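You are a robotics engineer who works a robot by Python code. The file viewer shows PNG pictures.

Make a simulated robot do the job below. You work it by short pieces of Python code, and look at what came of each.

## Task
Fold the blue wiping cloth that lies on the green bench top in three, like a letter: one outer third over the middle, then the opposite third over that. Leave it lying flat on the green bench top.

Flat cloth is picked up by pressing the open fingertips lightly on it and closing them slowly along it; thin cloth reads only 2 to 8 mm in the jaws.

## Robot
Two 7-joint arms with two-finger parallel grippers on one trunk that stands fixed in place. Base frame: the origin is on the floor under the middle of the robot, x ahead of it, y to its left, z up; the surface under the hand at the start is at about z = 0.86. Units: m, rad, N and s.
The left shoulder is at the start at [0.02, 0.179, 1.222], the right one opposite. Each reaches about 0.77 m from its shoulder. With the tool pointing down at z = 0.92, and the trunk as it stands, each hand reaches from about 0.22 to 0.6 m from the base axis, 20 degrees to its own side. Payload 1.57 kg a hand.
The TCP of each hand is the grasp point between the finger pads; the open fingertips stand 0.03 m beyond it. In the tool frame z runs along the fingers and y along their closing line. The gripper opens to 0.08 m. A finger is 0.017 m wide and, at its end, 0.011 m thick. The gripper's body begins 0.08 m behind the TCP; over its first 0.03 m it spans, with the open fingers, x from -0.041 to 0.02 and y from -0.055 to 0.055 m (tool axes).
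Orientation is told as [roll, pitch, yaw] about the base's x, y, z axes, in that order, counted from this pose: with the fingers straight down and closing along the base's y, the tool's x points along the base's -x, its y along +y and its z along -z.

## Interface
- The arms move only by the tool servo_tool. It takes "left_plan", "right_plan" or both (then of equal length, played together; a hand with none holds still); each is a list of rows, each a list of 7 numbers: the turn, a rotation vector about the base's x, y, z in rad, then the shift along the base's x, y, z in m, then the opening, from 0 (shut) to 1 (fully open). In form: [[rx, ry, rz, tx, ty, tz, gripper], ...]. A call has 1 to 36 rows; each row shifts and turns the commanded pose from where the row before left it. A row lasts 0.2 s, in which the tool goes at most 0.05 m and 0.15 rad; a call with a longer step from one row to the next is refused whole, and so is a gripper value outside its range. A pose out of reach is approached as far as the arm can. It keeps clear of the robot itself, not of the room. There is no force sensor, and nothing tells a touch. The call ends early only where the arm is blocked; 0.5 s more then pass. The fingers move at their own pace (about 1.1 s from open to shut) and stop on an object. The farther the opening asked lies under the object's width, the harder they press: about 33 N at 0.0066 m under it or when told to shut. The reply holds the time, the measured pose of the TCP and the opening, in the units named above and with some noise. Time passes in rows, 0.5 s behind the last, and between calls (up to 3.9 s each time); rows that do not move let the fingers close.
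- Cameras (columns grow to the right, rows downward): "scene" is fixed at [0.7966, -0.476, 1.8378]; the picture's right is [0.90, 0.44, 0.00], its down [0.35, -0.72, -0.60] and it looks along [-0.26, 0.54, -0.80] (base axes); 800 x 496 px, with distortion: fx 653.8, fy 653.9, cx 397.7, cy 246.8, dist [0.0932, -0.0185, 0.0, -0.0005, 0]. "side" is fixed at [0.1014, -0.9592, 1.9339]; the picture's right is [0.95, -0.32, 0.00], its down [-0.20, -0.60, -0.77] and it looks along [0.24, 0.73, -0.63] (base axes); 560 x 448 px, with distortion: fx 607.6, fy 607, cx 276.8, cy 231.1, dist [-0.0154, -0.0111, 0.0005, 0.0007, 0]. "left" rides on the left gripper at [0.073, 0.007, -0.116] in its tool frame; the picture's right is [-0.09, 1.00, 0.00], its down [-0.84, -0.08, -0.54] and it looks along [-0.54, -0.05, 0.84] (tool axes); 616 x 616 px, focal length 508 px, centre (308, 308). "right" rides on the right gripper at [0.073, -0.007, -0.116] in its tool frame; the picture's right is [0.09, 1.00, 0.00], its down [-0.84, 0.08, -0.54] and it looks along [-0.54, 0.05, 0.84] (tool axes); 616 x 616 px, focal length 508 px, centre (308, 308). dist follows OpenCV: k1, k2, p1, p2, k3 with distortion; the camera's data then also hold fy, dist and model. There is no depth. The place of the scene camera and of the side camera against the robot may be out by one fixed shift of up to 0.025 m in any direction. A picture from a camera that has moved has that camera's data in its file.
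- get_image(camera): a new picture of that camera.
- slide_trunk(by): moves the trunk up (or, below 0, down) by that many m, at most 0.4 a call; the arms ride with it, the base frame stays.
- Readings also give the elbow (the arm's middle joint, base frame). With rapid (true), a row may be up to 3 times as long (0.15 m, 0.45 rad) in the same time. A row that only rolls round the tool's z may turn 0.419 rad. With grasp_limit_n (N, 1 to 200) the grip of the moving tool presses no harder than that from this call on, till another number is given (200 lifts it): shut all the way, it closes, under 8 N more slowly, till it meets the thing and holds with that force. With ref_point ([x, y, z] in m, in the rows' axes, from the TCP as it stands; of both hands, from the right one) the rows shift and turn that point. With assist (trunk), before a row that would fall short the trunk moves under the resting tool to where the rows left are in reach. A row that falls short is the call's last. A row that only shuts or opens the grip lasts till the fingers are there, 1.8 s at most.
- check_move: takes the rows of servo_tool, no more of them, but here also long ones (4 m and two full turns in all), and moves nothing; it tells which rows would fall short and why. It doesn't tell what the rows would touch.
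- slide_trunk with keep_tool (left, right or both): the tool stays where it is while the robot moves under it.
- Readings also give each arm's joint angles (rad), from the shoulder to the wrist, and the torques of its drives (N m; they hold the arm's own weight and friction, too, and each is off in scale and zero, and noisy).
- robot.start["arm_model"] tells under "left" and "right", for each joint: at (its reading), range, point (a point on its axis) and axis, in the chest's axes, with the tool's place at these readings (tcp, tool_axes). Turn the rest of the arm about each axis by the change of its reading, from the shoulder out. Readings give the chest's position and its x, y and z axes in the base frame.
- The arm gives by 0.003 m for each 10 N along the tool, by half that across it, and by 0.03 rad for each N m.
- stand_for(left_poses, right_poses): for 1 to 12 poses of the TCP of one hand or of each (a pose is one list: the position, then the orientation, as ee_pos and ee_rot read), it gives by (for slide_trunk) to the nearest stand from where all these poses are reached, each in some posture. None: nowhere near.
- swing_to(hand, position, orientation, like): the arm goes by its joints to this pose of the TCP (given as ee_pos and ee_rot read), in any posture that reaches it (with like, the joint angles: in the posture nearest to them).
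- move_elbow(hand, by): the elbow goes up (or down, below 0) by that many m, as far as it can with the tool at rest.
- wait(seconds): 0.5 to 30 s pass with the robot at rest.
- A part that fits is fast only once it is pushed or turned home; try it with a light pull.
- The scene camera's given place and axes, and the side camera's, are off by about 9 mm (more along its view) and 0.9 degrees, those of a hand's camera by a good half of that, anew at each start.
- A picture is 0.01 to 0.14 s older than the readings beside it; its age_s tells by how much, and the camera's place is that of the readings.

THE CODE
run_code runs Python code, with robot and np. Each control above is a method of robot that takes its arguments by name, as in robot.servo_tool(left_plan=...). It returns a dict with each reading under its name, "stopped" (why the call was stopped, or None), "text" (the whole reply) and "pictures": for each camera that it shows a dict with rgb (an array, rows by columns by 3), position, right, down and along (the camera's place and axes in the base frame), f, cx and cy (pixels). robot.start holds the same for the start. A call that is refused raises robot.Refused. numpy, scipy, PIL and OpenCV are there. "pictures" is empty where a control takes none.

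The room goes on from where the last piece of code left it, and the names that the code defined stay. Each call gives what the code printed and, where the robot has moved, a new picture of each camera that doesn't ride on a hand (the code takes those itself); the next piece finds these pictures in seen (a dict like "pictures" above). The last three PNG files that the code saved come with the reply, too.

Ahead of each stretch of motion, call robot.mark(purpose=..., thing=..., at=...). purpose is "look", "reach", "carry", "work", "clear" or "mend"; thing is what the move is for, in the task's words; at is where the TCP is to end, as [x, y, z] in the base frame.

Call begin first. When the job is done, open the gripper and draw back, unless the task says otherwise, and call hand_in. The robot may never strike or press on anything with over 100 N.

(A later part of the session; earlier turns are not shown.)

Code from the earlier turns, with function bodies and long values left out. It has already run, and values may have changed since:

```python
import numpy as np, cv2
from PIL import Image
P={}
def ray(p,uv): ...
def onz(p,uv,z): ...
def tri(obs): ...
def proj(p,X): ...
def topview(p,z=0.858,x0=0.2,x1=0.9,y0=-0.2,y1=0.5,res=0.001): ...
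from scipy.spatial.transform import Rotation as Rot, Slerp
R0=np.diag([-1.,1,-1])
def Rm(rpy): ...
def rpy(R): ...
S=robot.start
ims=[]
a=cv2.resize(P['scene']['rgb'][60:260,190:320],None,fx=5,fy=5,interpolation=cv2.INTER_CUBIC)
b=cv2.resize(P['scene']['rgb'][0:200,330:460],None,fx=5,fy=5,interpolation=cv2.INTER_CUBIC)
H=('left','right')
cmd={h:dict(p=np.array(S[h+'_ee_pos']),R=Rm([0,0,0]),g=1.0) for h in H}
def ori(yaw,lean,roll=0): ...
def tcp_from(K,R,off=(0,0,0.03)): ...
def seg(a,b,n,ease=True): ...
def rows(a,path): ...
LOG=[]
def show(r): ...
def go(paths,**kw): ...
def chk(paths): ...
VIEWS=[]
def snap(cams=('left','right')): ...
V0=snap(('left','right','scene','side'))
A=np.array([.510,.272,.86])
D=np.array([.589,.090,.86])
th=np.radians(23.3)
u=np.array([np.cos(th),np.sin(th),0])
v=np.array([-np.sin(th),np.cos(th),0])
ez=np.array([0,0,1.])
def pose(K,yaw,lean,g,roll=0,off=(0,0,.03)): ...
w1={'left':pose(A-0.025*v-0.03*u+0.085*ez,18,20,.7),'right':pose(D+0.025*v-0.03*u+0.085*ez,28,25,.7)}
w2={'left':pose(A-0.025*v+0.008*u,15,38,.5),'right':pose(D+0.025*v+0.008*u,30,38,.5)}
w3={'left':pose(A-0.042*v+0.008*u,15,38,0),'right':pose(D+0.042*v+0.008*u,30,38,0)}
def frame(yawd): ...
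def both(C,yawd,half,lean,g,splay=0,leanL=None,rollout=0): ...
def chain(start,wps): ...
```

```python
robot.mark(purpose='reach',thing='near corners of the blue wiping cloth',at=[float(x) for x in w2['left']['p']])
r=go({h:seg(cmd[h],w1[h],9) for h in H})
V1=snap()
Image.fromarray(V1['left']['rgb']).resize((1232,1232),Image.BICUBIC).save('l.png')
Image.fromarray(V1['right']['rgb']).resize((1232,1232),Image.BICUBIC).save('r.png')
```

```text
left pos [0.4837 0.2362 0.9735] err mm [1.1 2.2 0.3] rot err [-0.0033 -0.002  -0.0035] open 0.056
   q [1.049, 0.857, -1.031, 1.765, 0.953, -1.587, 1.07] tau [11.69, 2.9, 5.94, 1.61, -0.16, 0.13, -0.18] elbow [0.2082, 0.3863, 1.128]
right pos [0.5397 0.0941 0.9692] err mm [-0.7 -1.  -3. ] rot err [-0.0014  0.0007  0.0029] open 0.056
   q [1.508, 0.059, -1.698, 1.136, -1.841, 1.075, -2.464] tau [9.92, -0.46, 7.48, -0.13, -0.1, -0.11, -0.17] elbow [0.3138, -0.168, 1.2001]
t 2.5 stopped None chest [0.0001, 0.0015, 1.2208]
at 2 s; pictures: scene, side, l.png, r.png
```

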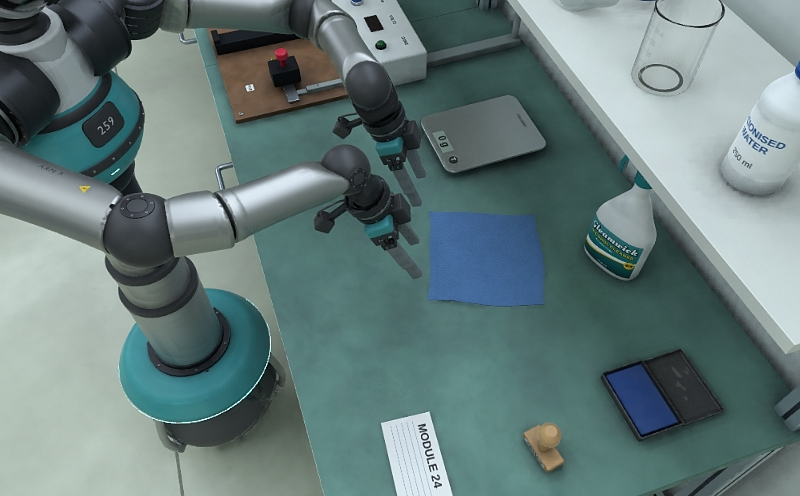

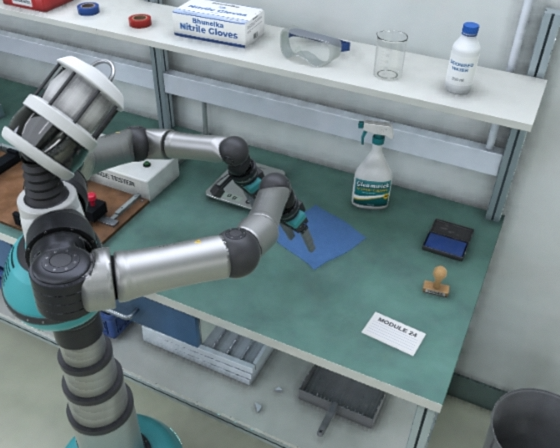

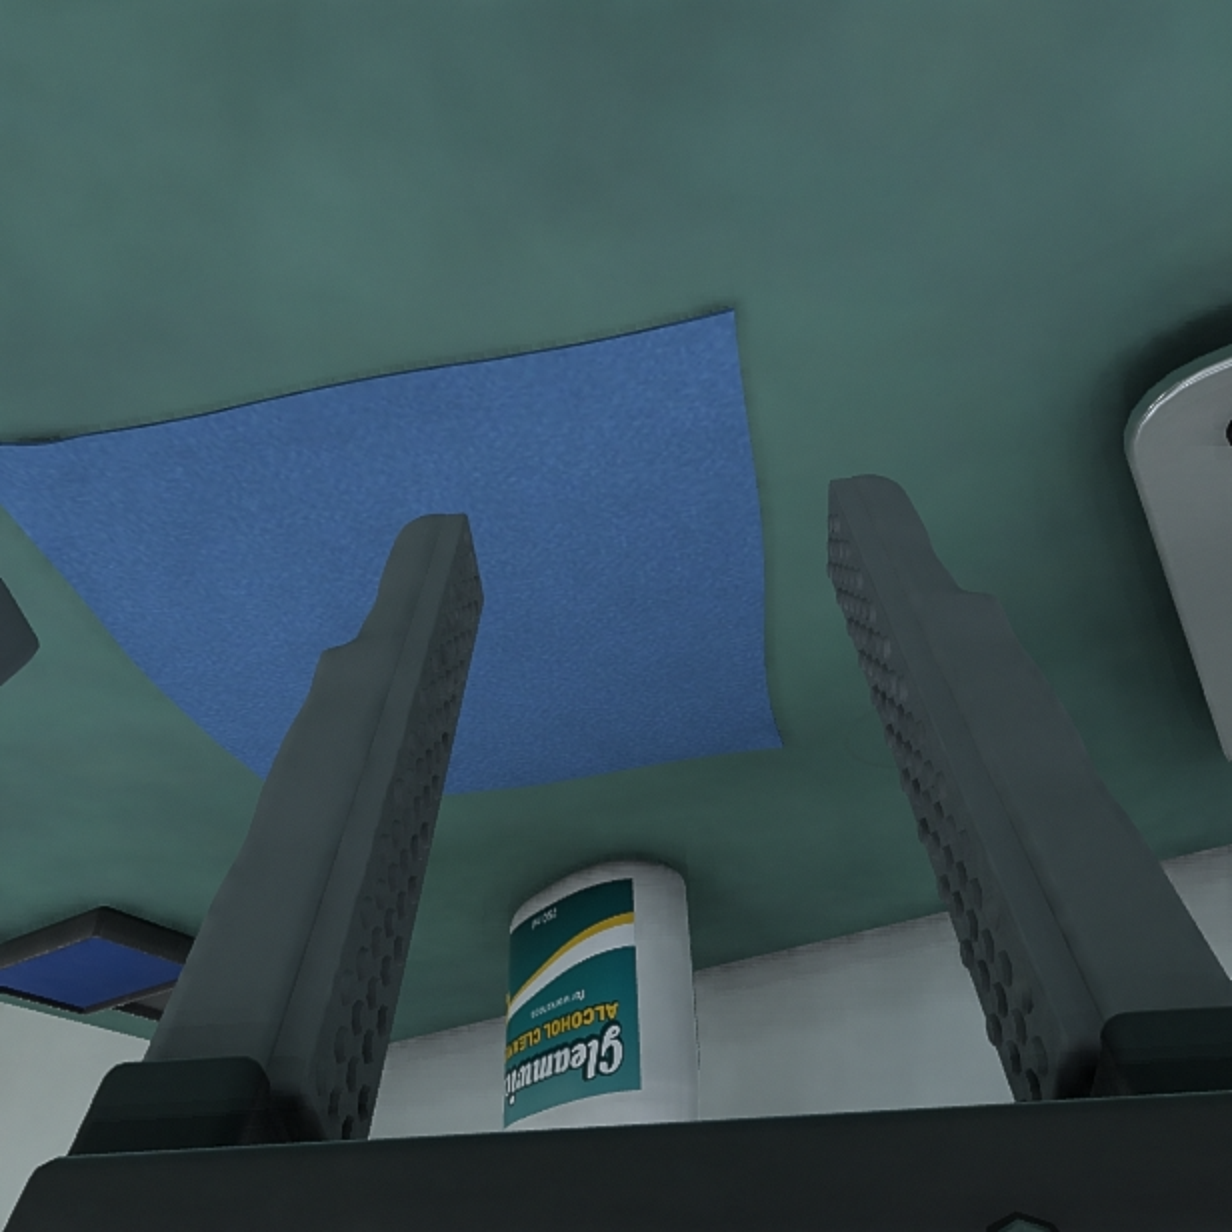

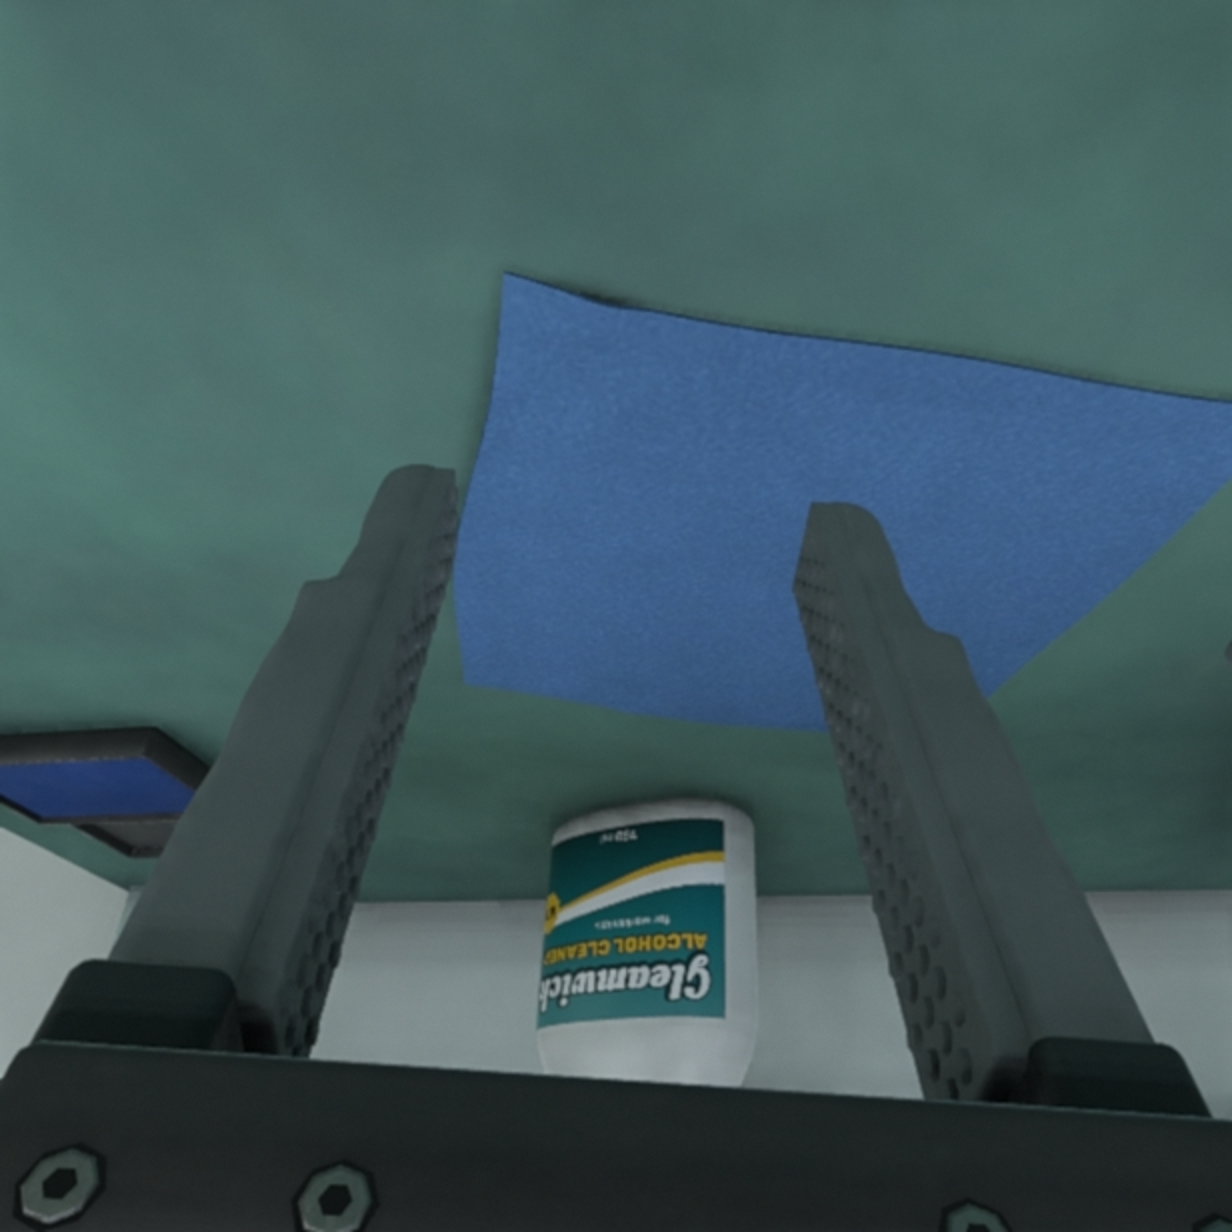

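```python
from scipy.optimize import least_squares
def f2(x,y): return ((x-.5)/2,(y-.5)/2)
OBS=[(V0['left'],'A',(253.0,273.8)),(V0['left'],'B',(376.3,452.7)),(V0['left'],'C',(189.2,520.8)),(V0['left'],'D',(38.5,380)),
(V0['right'],'D',(424.4,314)),(V0['right'],'C',(455,449)),
(V1['left'],'A',f2(735,310)),(V1['left'],'B',f2(783,747)),(V1['right'],'D',f2(504,272)),(V1['right'],'C',f2(465,683)),
(V0['scene'],'A',(429.0,210.8)),(V0['scene'],'B',(534.2,214.4)),(V0['scene'],'C',(543.6,304)),(V0['scene'],'D',(427.5,299.5)),
(V0['side'],'B',(315.2,204.2)),(V0['side'],'C',(366,237.3)),(V0['side'],'D',(314,269.5))]
FO=[('left',.08,[(195.9,259.9),(206.5,301.1),(453.1,236.5),(450.9,283.1)]),('right',.08,[(189.5,231.1),(191.3,275.5),(441.9,253.9),(430.5,295.9)]),
('left',.056,[f2(467,514),f2(484,599),f2(829,481),f2(827,573)]),('right',.056,[f2(455,470),None,f2(811,503),f2(793,588)])]
CAMS=['left','right','scene','side']
def axes(p): return np.stack([p['right'],p['down'],p['along']],1)
def corr(p,c):
    q=dict(p);M=axes(p);q['position']=p['position']+M@c[:3];M=M@Rot.from_rotvec(c[3:]).as_matrix()
    q['right'],q['down'],q['along']=M.T;return q
def nominal(h):
    s=1 if h=='left' else -1
    p=V0[h];R=p['R'];M=R.T@axes(p)
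    return dict(position=np.array([.073,.007*s,-.116]),right=M[:,0],down=M[:,1],along=M[:,2],f=p['f'],cx=308.,cy=308.)
for h in H:
    for V in(V0,V1): print(h,V[h]['R'].T@(V[h]['position']-V[h]['t']))
def BA(OBS,FO,names):
    def res(x):
        c={n:x[6*i:6*i+6] for i,n in enumerate(CAMS)};w=x[24];X={n:x[25+3*i:28+3*i] for i,n in enumerate(names)}
        r=[]
        for n in CAMS:
            r+=list(c[n][:3]/(.004 if n in H else .015))+list(c[n][3:]/(.007 if n in H else .012))
        for p,n,uv in OBS: r+=list((proj(corr(p,c[p['cam']]),X[n])[0]-uv)/(2.0 if p['cam'] in H else 0.6))
        for h,o,uvs in FO:
            q=corr(nominal(h),c[h])
            for pt,uv in zip([(w,-o/2,.03),(-w,-o/2,.03),(w,o/2,.03),(-w,o/2,.03)],uvs):
                if uv is not None: r+=list((proj(q,np.array(pt))[0]-uv)/1.0)
        zs=np.array([X[n][2] for n in names if n in 'ABCD']);r+=list((zs-zs.mean())/.0007)
        return np.array(r)
    x0=np.r_[np.zeros(24),.008,np.tile([.6,.2,.86],len(names))]
    s=least_squares(res,x0,x_scale=.01);x=s.x
    sd=np.sqrt(np.diag(np.linalg.inv(s.jac.T@s.jac)))
    print('cost',s.cost,len(s.fun),'w',x[24])
    CAL={n:x[6*i:6*i+6] for i,n in enumerate(CAMS)}
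    for n in CAMS: print(n,CAL[n])
    X={n:x[25+3*i:28+3*i] for i,n in enumerate(names)}
    for i,n in enumerate(names): print(n,X[n],sd[25+3*i:28+3*i])
    print(np.round(s.fun[24:],1))
    return CAL,X
CAL,X=BA(OBS,FO,list('ABCD'))
for a,b in('AB','BC','CD','DA','AC','BD'): print(a,b,np.linalg.norm(X[a]-X[b]))
Image.fromarray(V1['right']['rgb'][120:220,240:440]).resize((1400,700),Image.BICUBIC).save('r.png')
```

```text
left [ 0.0719  0.0085 -0.1143]
left [ 0.0726  0.0053 -0.1145]
right [ 0.0718 -0.0079 -0.1154]
right [ 0.0716 -0.0068 -0.1166]
cost 11.2238623667815 92 w 0.00796454336413083
left [-0.0048 -0.0053  0.0007  0.0033 -0.0042  0.0034]
right [-0.0014 -0.0044 -0.002  -0.0053 -0.0023 -0.004 ]
scene [ 0.0008  0.0058  0.013  -0.0123  0.0043  0.0071]
side [ 0.0127  0.0035  0.0031 -0.0053  0.0122 -0.0052]
A [0.5072 0.2651 0.8584] [0.0014 0.0011 0.002 ]
B [0.6897 0.3434 0.8584] [0.0024 0.002  0.002 ]
C [0.7673 0.1623 0.858 ] [0.0026 0.0016 0.002 ]
D [0.5843 0.0848 0.858 ] [0.0016 0.001  0.002 ]
[ 0.2  0.6 -0.1  0.3 -0.2 -0.3 -0.2  0.4 -0.1  0.4  0.3  0.2  0.3 -0.6
  0.4 -0.7 -0.  -0.1 -0.5  0.3  0.1  0.6  0.1  0.1 -0.  -0.  -0.2 -0.5
  0.2  0.3 -0.3 -0.4  0.2  0.1 -0.  -0.7 -0.4  1.   0.4  1.  -0.3 -0.5
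 -0.1  0.2 -0.4  0.3  0.3  0.   0.3  0.3  0.3 -0.7  0.2 -0.  -0.3  0.6
 -0.2 -0.7  0.8  0.  -0.2 -0.6 -0.7 -0.5  0.3  0.2 -0.3 -0.3]
A B 0.19858939881009846
B C 0.19694112719592047
C D 0.1986934464547538
D A 0.19609311236827462
A C 0.2796555555931087
B D 0.27919022969213325
at 2 s; pictures: r.png
```

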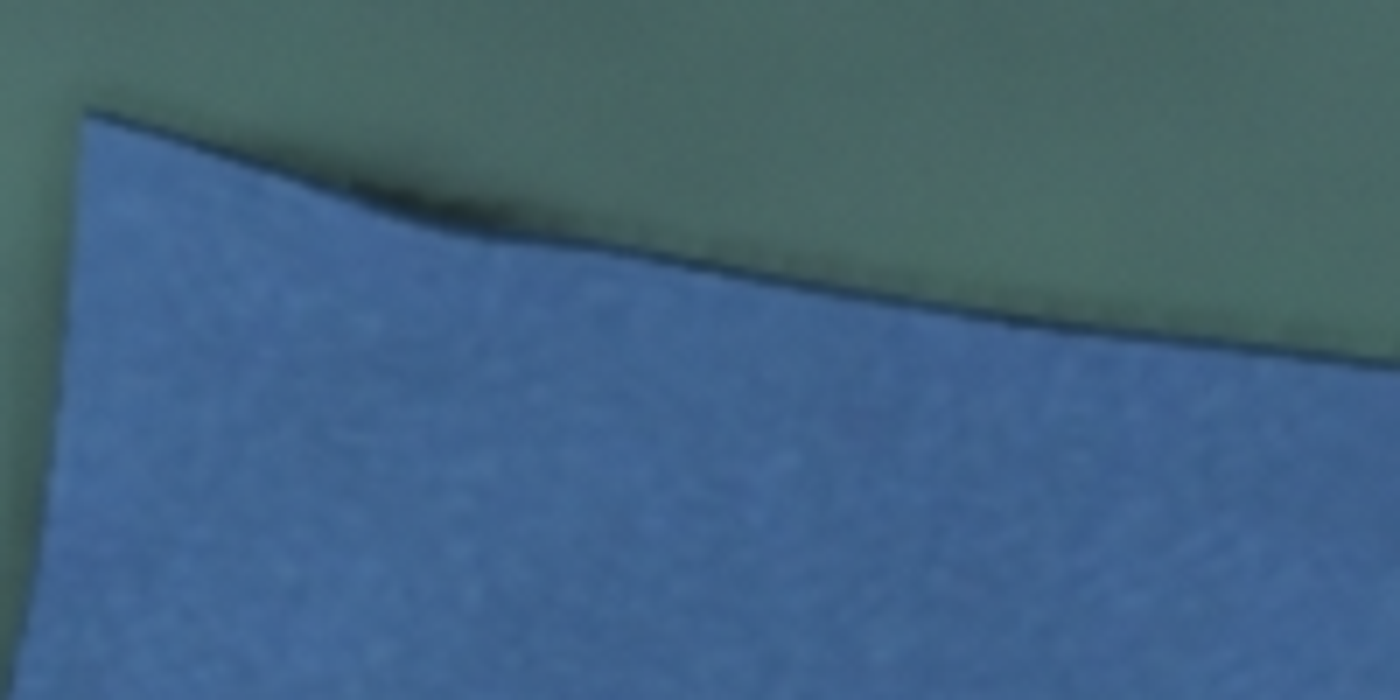

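```python
def snap(cams=('left','right'),n=6):
    out={}
    for c in cams:
        ps=[robot.get_image(camera=c)['pictures'][c] for i in range(n if c in H else 3)]
        p=dict(ps[-1]);p['cam']=c
        for k in('position','right','down','along'): p[k]=np.mean([q[k] for q in ps],0)
        p['sd']=np.std([q['position'] for q in ps],0)
        p['rgb']=np.mean([q['rgb'] for q in ps],0).round().astype(np.uint8)
        out[c]=p
    VIEWS.append(out);return out
V1b=snap()
for h in H: print(V1b[h]['position'],V1[h]['position'],V1b[h]['sd'],cmd[h]['p']+cmd[h]['R']@nominal(h)['position'])
def cc(p): return corr(p,CAL[p['cam']])
def rect(p,O,uu,vv,ur,vr,res=.00025,z=None):
    us=np.arange(ur[1],ur[0],-res);vs=np.arange(vr[1],vr[0],-res)
    U,Vv=np.meshgrid(us,vs,indexing='ij')
    Pt=O+U.reshape(-1,1)*uu+Vv.reshape(-1,1)*vv
    if z is not None: Pt[:,2]=z
    uv=proj(cc(p),Pt).reshape(U.shape+(2,)).astype(np.float32)
    im=cv2.remap(p['rgb'],uv[...,0],uv[...,1],cv2.INTER_CUBIC)
    for a in np.arange(np.ceil(ur[0]/.02)*.02,ur[1],.02):
        for b in np.arange(np.ceil(vr[0]/.02)*.02,vr[1],.02):
            cv2.circle(im,(int((vr[1]-b)/res),int((ur[1]-a)/res)),2 if abs(a)+abs(b)>1e-6 else 5,(255,255,0),-1)
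    return im
A,D=X['A'],X['D'];v=(A-D);v[2]=0;v/=np.linalg.norm(v);u=np.cross(v,ez);print(u,np.degrees(np.arctan2(u[1],u[0])))
O=(A+D)/2
Image.fromarray(np.vstack([rect(V1b[h],O,u,v,(-.02,.08),(-.12,.12),res=.0002) for h in H])).save('t.png')
```

```text
[0.3797 0.2087 1.0562] [0.3797 0.2087 1.0562] [0. 0. 0.] [0.3774 0.2072 1.0572]
[0.4423 0.0343 1.0448] [0.4423 0.0343 1.0448] [0. 0. 0.] [0.4419 0.0349 1.0465]
[ 0.9194  0.3933 -0.    ] 23.1621630036667
at 2 s; pictures: t.png
```

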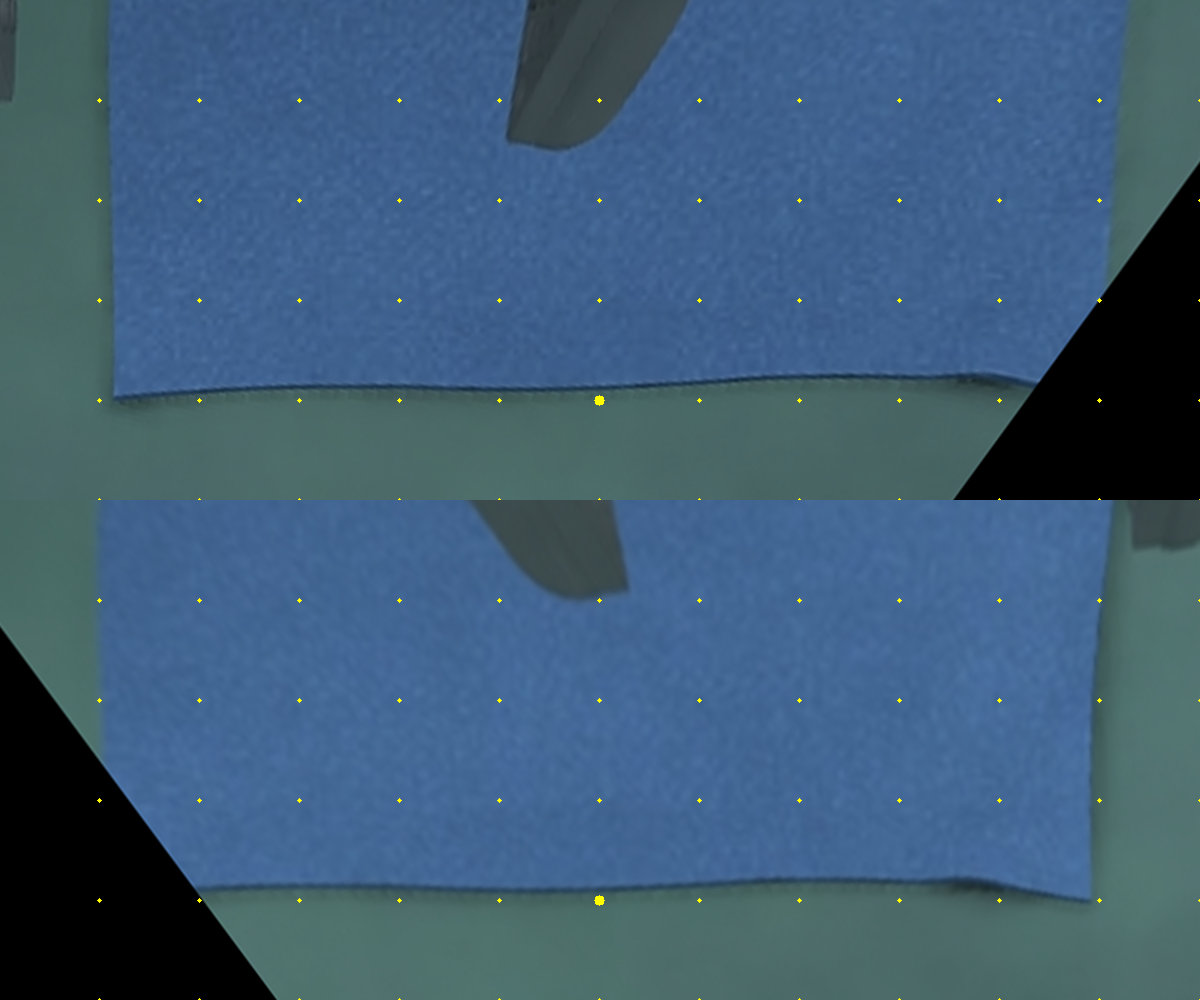

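```python
ZC=0.858;O[2]=ZC
OFF=(0.008,0,0.03)
def both(C,yawd,half,lean,g,splay=0,rollout=0,off=OFF):
    uu,vv=frame(yawd)
    return {'left':pose(C+half*vv,yawd-splay,lean,g,roll=-rollout,off=off),'right':pose(C-half*vv,yawd+splay,lean,g,roll=rollout,off=off)}
YW=23.16
w2=both(O+0.009*u+0.007*ez,YW,.076,38,.375,splay=5)
w3=both(O+0.009*u-0.001*ez,YW,.063,38,0,splay=5)
chk(chain(cmd,[(w2,6),(w3,3)]))
robot.mark(purpose='reach',thing='near corners of the blue wiping cloth',at=[float(x) for x in w2['left']['p']])
r=go(chain(cmd,[(w2,7)]))
V2=snap(n=2)
def save2(V,name='h.png',flip=True,gain=1.3):
    ims=[np.clip(V[h]['rgb']*gain,0,255).astype(np.uint8) for h in H]
    if flip: ims=[i[::-1,::-1] for i in ims]
    Image.fromarray(np.hstack(ims)).resize((1848,924),Image.BICUBIC).save(name)
save2(V2)
Image.fromarray(np.vstack([rect(V2[h],O,u,v,(-.02,.08),(-.12,.12),res=.0002) for h in H])).save('t.png')
```

```text
every row is in reach
left pos [0.5136 0.2455 0.8938] err mm [1.  0.9 0.2] rot err [ 0.0002 -0.0007 -0.001 ] open 0.0303
   q [0.853, 0.846, -1.154, 1.733, 0.471, -1.239, 1.253] tau [10.87, 3.94, 5.98, 2.11, -0.38, 0.15, -0.1] elbow [0.1864, 0.3813, 1.0896]
right pos [0.5741 0.1028 0.8917] err mm [ 0.9 -0.1 -1.9] rot err [-0.0006  0.0011  0.0025] open 0.0298
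   q [1.325, 0.026, -1.792, 1.002, -2.152, 0.717, -2.334] tau [10.16, -0.44, 7.08, 0.43, -0.06, -0.22, -0.18] elbow [0.3032, -0.1599, 1.1453]
t 4.6 stopped None chest [0.0007, -0.0009, 1.2224]
at 5 s; pictures: scene, side, h.png, t.png
```

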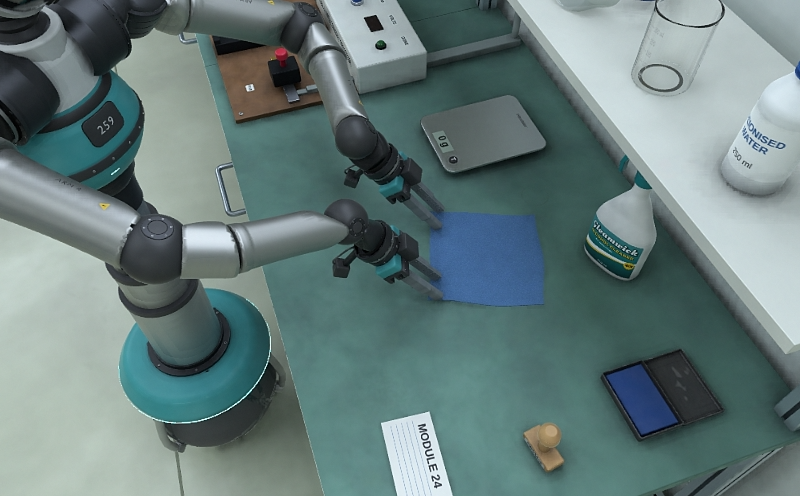

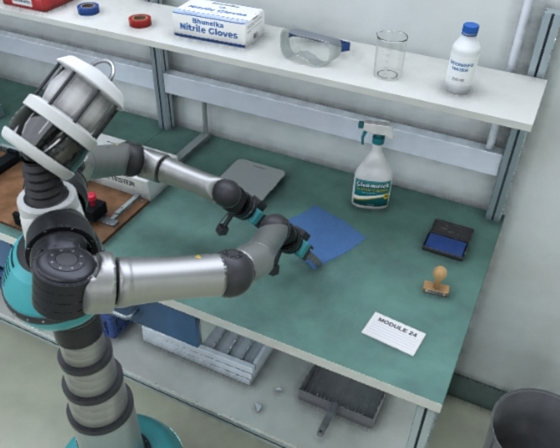

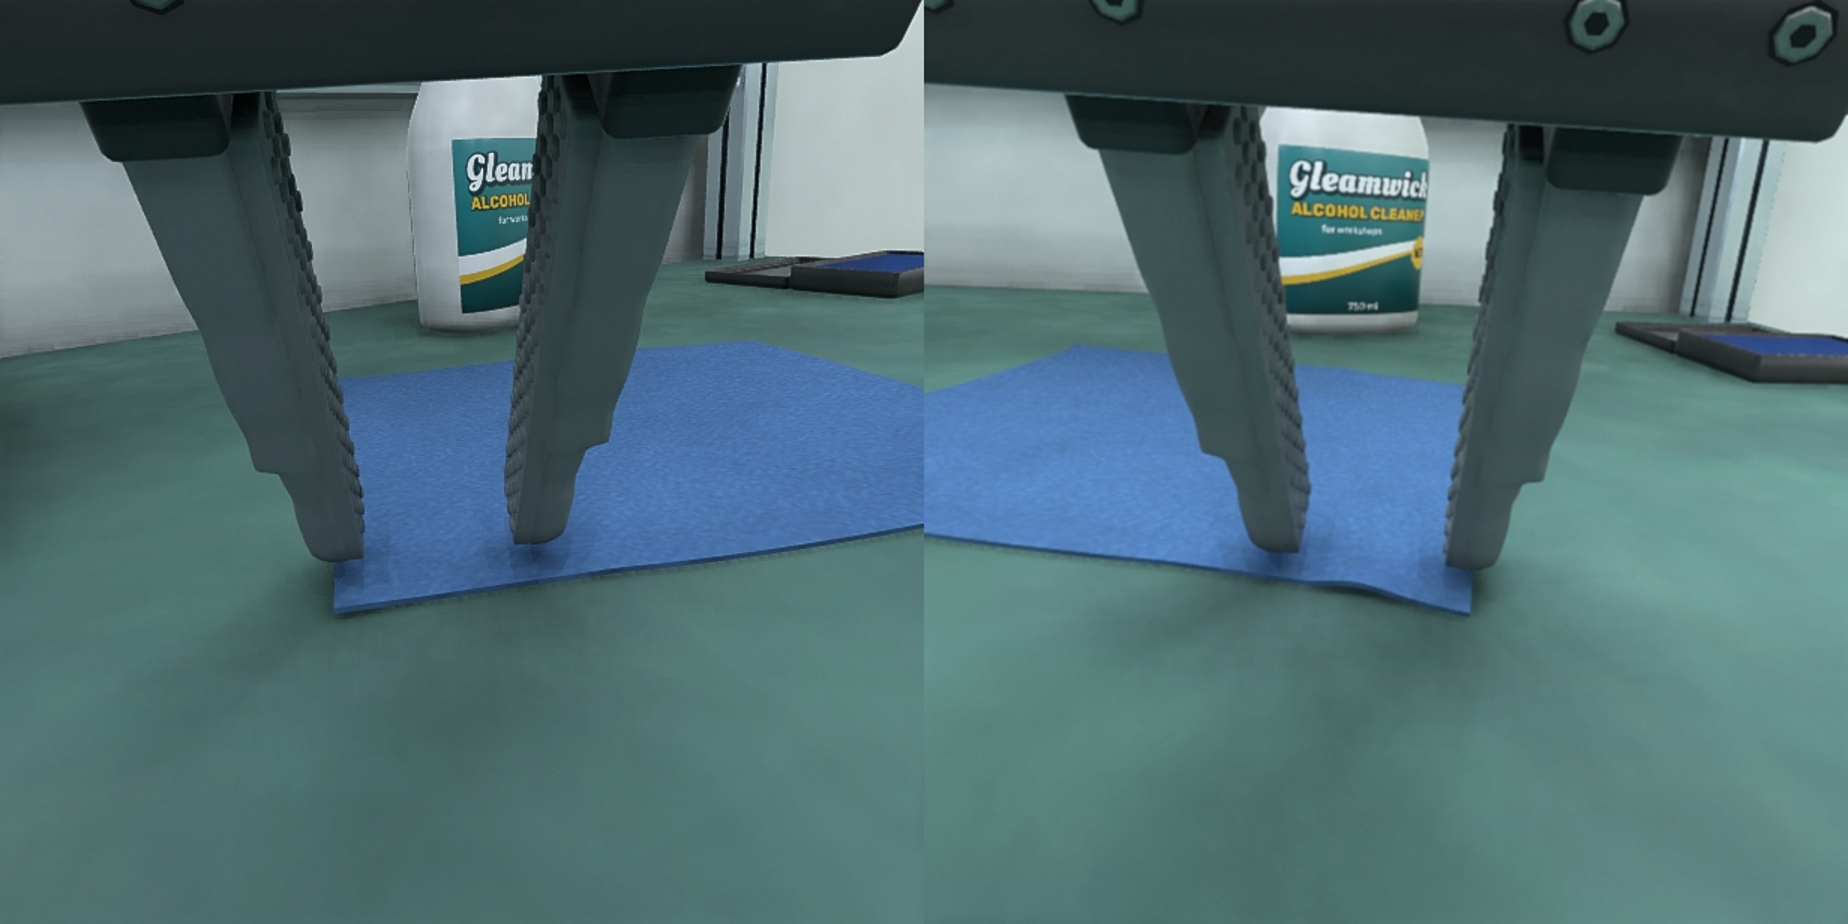

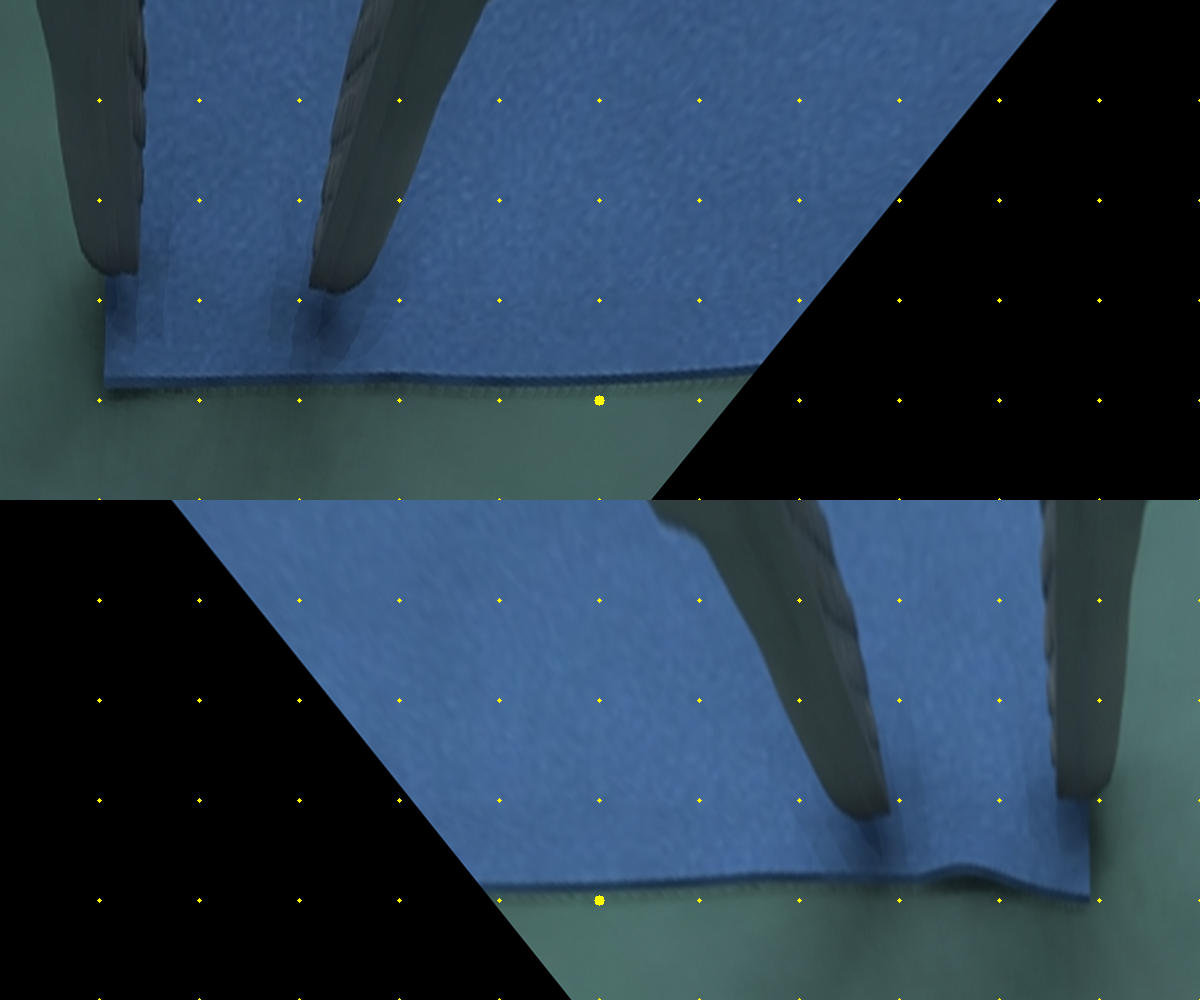

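```python
def shift(w,d,g=None):
    return {h:dict(p=w[h]['p']+(d[h] if isinstance(d,dict) else d),R=w[h]['R'],g=w[h]['g'] if g is None else g) for h in w}
w=shift(cmd,{'left':-0.0085*ez-0.0005*v,'right':-0.0068*ez})
r=go(chain(cmd,[(w,3)]))
V3=snap(n=2);save2(V3)
Image.fromarray(np.vstack([rect(V3[h],O,u,v,(-.02,.08),(-.12,.12),res=.0002) for h in H])).save('t.png')
for h in H: print(h,V3[h]['position']-V2[h]['position'])
```

```text
left pos [0.5141 0.2451 0.8905] err mm [1.3 1.  5.4] rot err [ 0.0017 -0.0076  0.0024] open 0.0303
   q [0.843, 0.841, -1.154, 1.721, 0.456, -1.225, 1.257] tau [7.08, 2.56, 3.26, 1.43, 0.43, 0.12, -0.1] elbow [0.1854, 0.3759, 1.089]
right pos [0.573  0.1023 0.8897] err mm [-0.2 -0.6  2.9] rot err [-0.0001 -0.0032  0.0013] open 0.0297
   q [1.316, 0.023, -1.794, 0.988, -2.157, 0.707, -2.334] tau [7.07, -1.17, 4.41, 0.01, 0.19, 0.22, -0.16] elbow [0.3005, -0.1582, 1.1429]
t 5.4 stopped None chest [-0.0016, -0.0005, 1.2232]
left [ 0.0012  0.0005 -0.0044]
right [ 0.0003  0.0002 -0.0041]
at 5 s; pictures: scene, side, h.png, t.png
```

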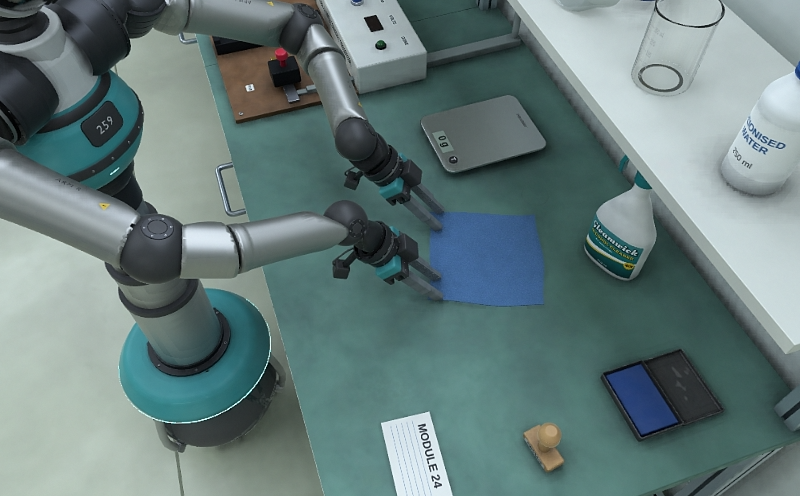

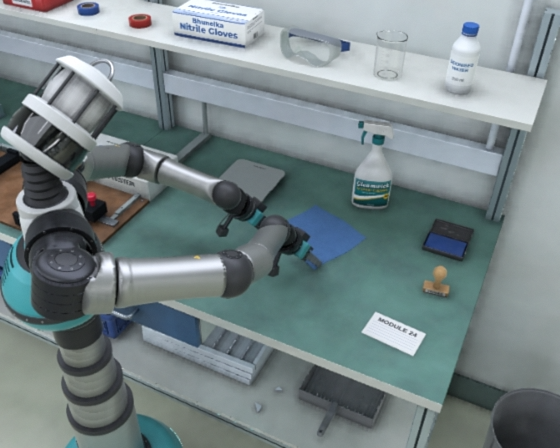

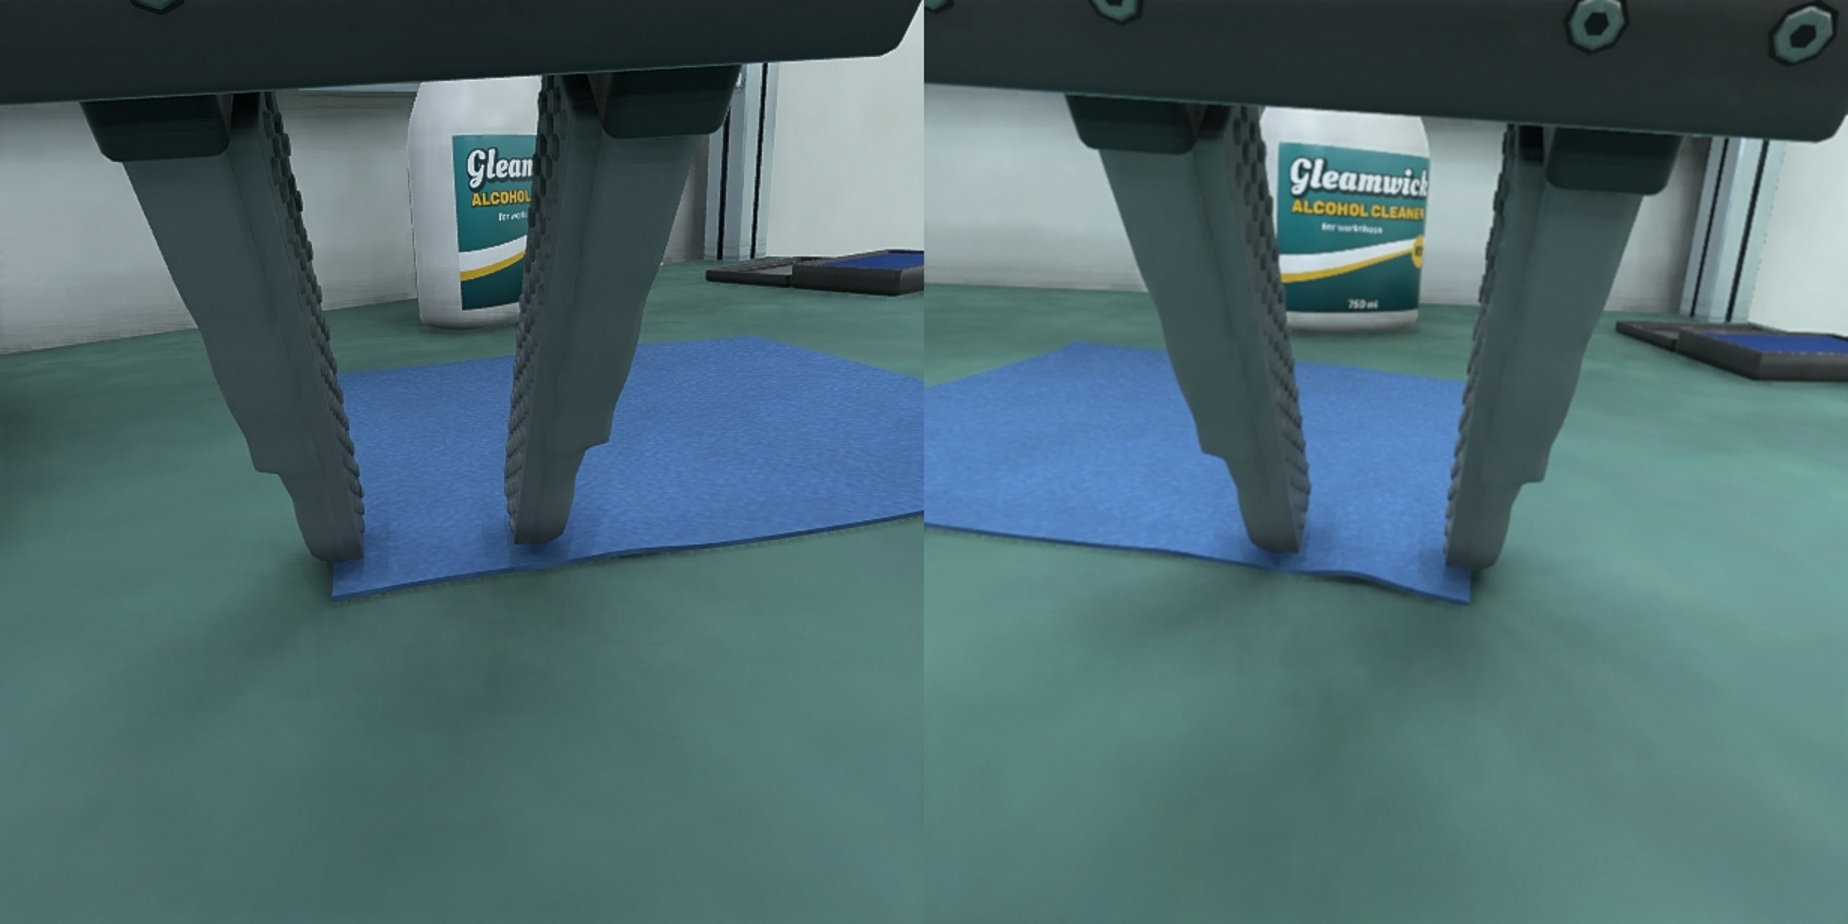

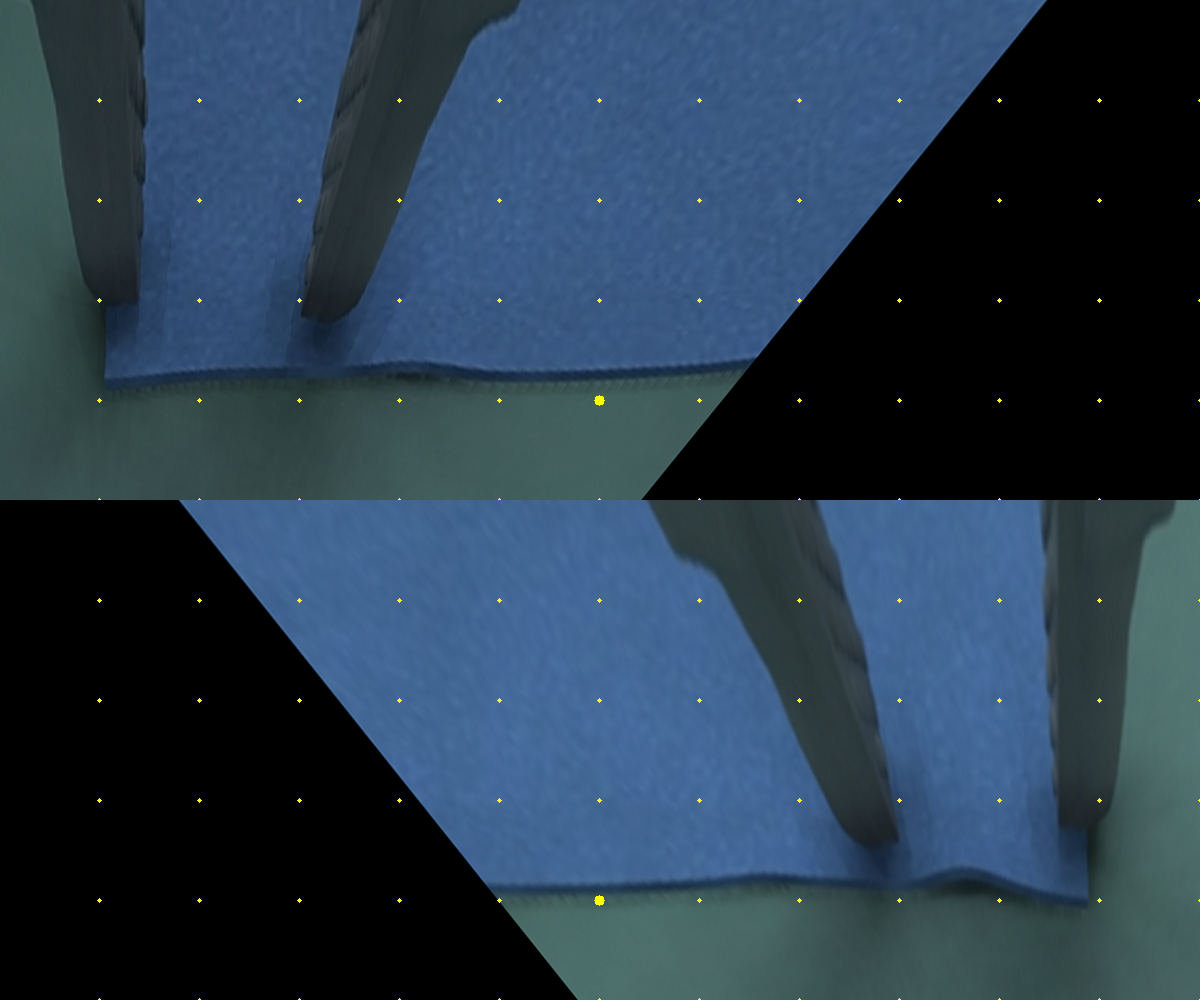

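```python
robot.mark(purpose='reach',thing='pinch the near corners of the blue wiping cloth',at=[float(x) for x in w3['left']['p']])
w=shift(cmd,{'left':0.0015*ez-0.012*v,'right':0.0008*ez+0.012*v},g=0)
pa={h:seg(cmd[h],w[h],8,ease=False)+[w[h]] for h in H}
r=go(pa)
V4=snap(n=2);save2(V4)
```

```text
left pos [0.5185 0.2352 0.8895] err mm [1.  2.1 2.9] rot err [-0.001  -0.0096  0.001 ] open 0.0058
   q [0.852, 0.806, -1.155, 1.703, 0.447, -1.243, 1.26] tau [8.71, 1.66, 3.34, 1.43, 0.37, 0.2, -0.1] elbow [0.1932, 0.3704, 1.0859]
right pos [0.5698 0.1138 0.8914] err mm [ 1.3 -0.1  3.8] rot err [ 0.0013 -0.0058 -0.0017] open 0.0064
   q [1.314, -0.007, -1.796, 0.977, -2.175, 0.721, -2.304] tau [7.63, -1.38, 5.02, 0.98, 0.26, 0.08, -0.16] elbow [0.3, -0.1479, 1.1436]
t 7.3 stopped None chest [-0.0013, -0.0003, 1.223]
at 7 s; pictures: scene, side, h.png
```

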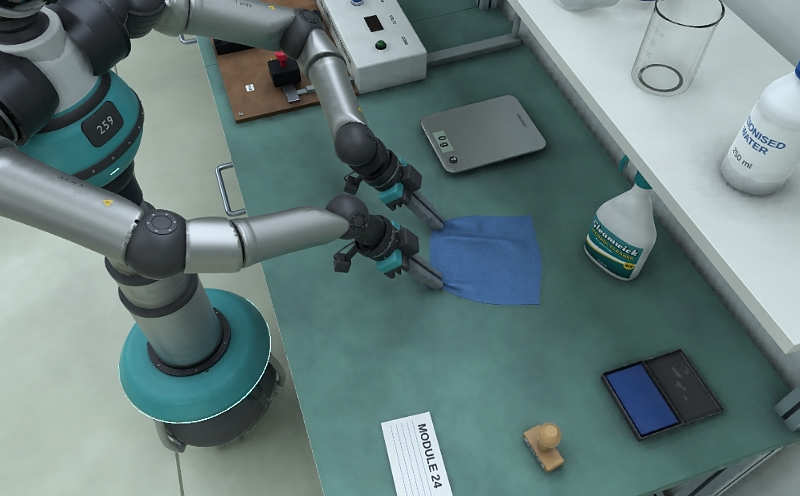

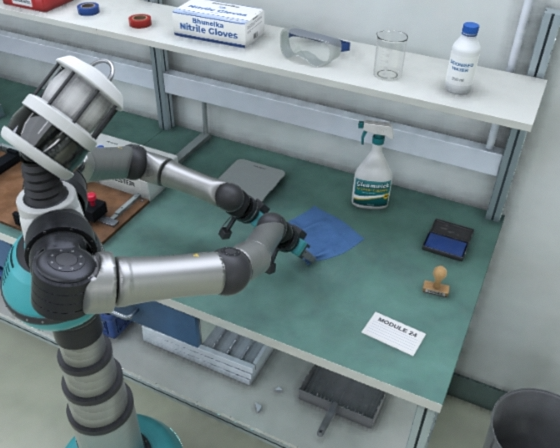

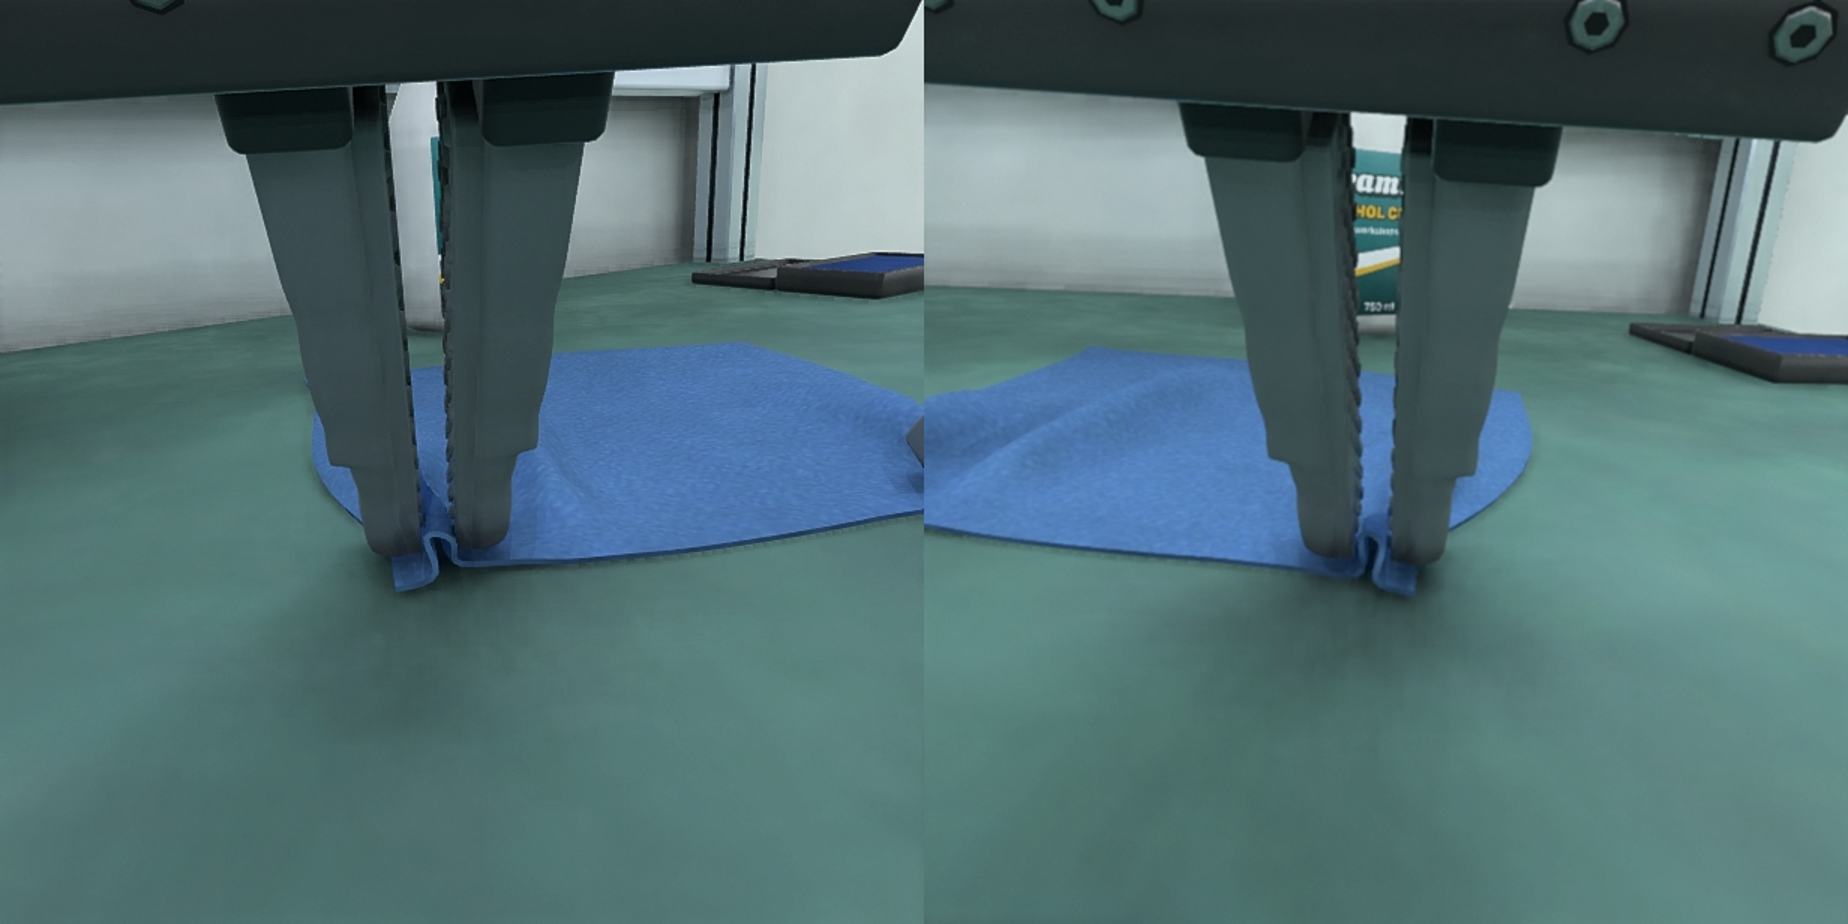

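```python
ZT=0.861  # height at which the fingertips touch the cloth
def Kof(h,w=None):
    w=w or cmd;return w[h]['p']+w[h]['R']@np.array(OFF)
C0=(Kof('left')+Kof('right'))/2;half=np.linalg.norm(Kof('left')-Kof('right'))/2;print(C0,half)
M=np.array([.322,.156,ZT]);YW2=6.;u2,v2=frame(YW2)
C1=M-0.047*u2+0.035*ez
def ss(t): t=np.clip(t,0,1);return 3*t*t-2*t**3
n=16;path={h:[] for h in H}
for i in range(1,n+1):
    t=i/n;s=0.25*t+0.75*ss(t)
    C=C0*(1-s)+C1*s;C[2]=C0[2]+(C1[2]-C0[2])*(1-(1-t)**3)
    w=both(C,YW+(YW2-YW)*ss(t/0.8),half,38+(10-38)*ss(t),0,splay=5*(1-ss(t)),rollout=0)
    for h in H: path[h].append(w[h])
wend={h:path[h][-1] for h in H}
ex=chain(wend,[(both(M+0.05*ez,YW2,half,-12,0),3),(both(M+0.052*u2+0.015*ez,YW2,half,-35,0),4)])
chk({h:path[h]+ex[h] for h in H})
for ro in (5,10):
    ex=chain(wend,[(both(M+0.05*ez,YW2,half,-12,0,rollout=ro),3),(both(M+0.052*u2+0.015*ez,YW2,half,-35,0,rollout=ro),4)])
    chk({h:path[h]+ex[h] for h in H})
print(both(M,0,half,0,0,rollout=10)['left']['R'][:,2])
```

```text
[0.5541 0.1783 0.8585] 0.06375196076456663
right hand would fall short: row 22, 23 (row 22: the arm is stretched; short by 0.007 m and 0.035 rad; no clear posture reaches the last pose from here; it does with the tool turned by [0.332, -0.332, -0.209] rad about the base axes; with assist the robot looks for a place from which the rows are in reach)
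right hand would fall short: row 22, 23 (row 22: the arm is stretched; short by 0.004 m and 0.017 rad; no clear posture reaches the last pose from here; it does with the tool turned by [0.314, -0.332, -0.244] rad about the base axes; with assist the robot looks for a place from which the rows are in reach)
right hand would fall short: row 23 (row 23: the arm is stretched; short by 0.013 m and 0.07 rad; no clear posture reaches the last pose from here; it does with the tool turned by [0.297, -0.332, -0.262] rad about the base axes; with assist the robot looks for a place from which the rows are in reach)
[ 0.     -0.1736 -0.9848]
at 7 s; pictures: scene, side
```

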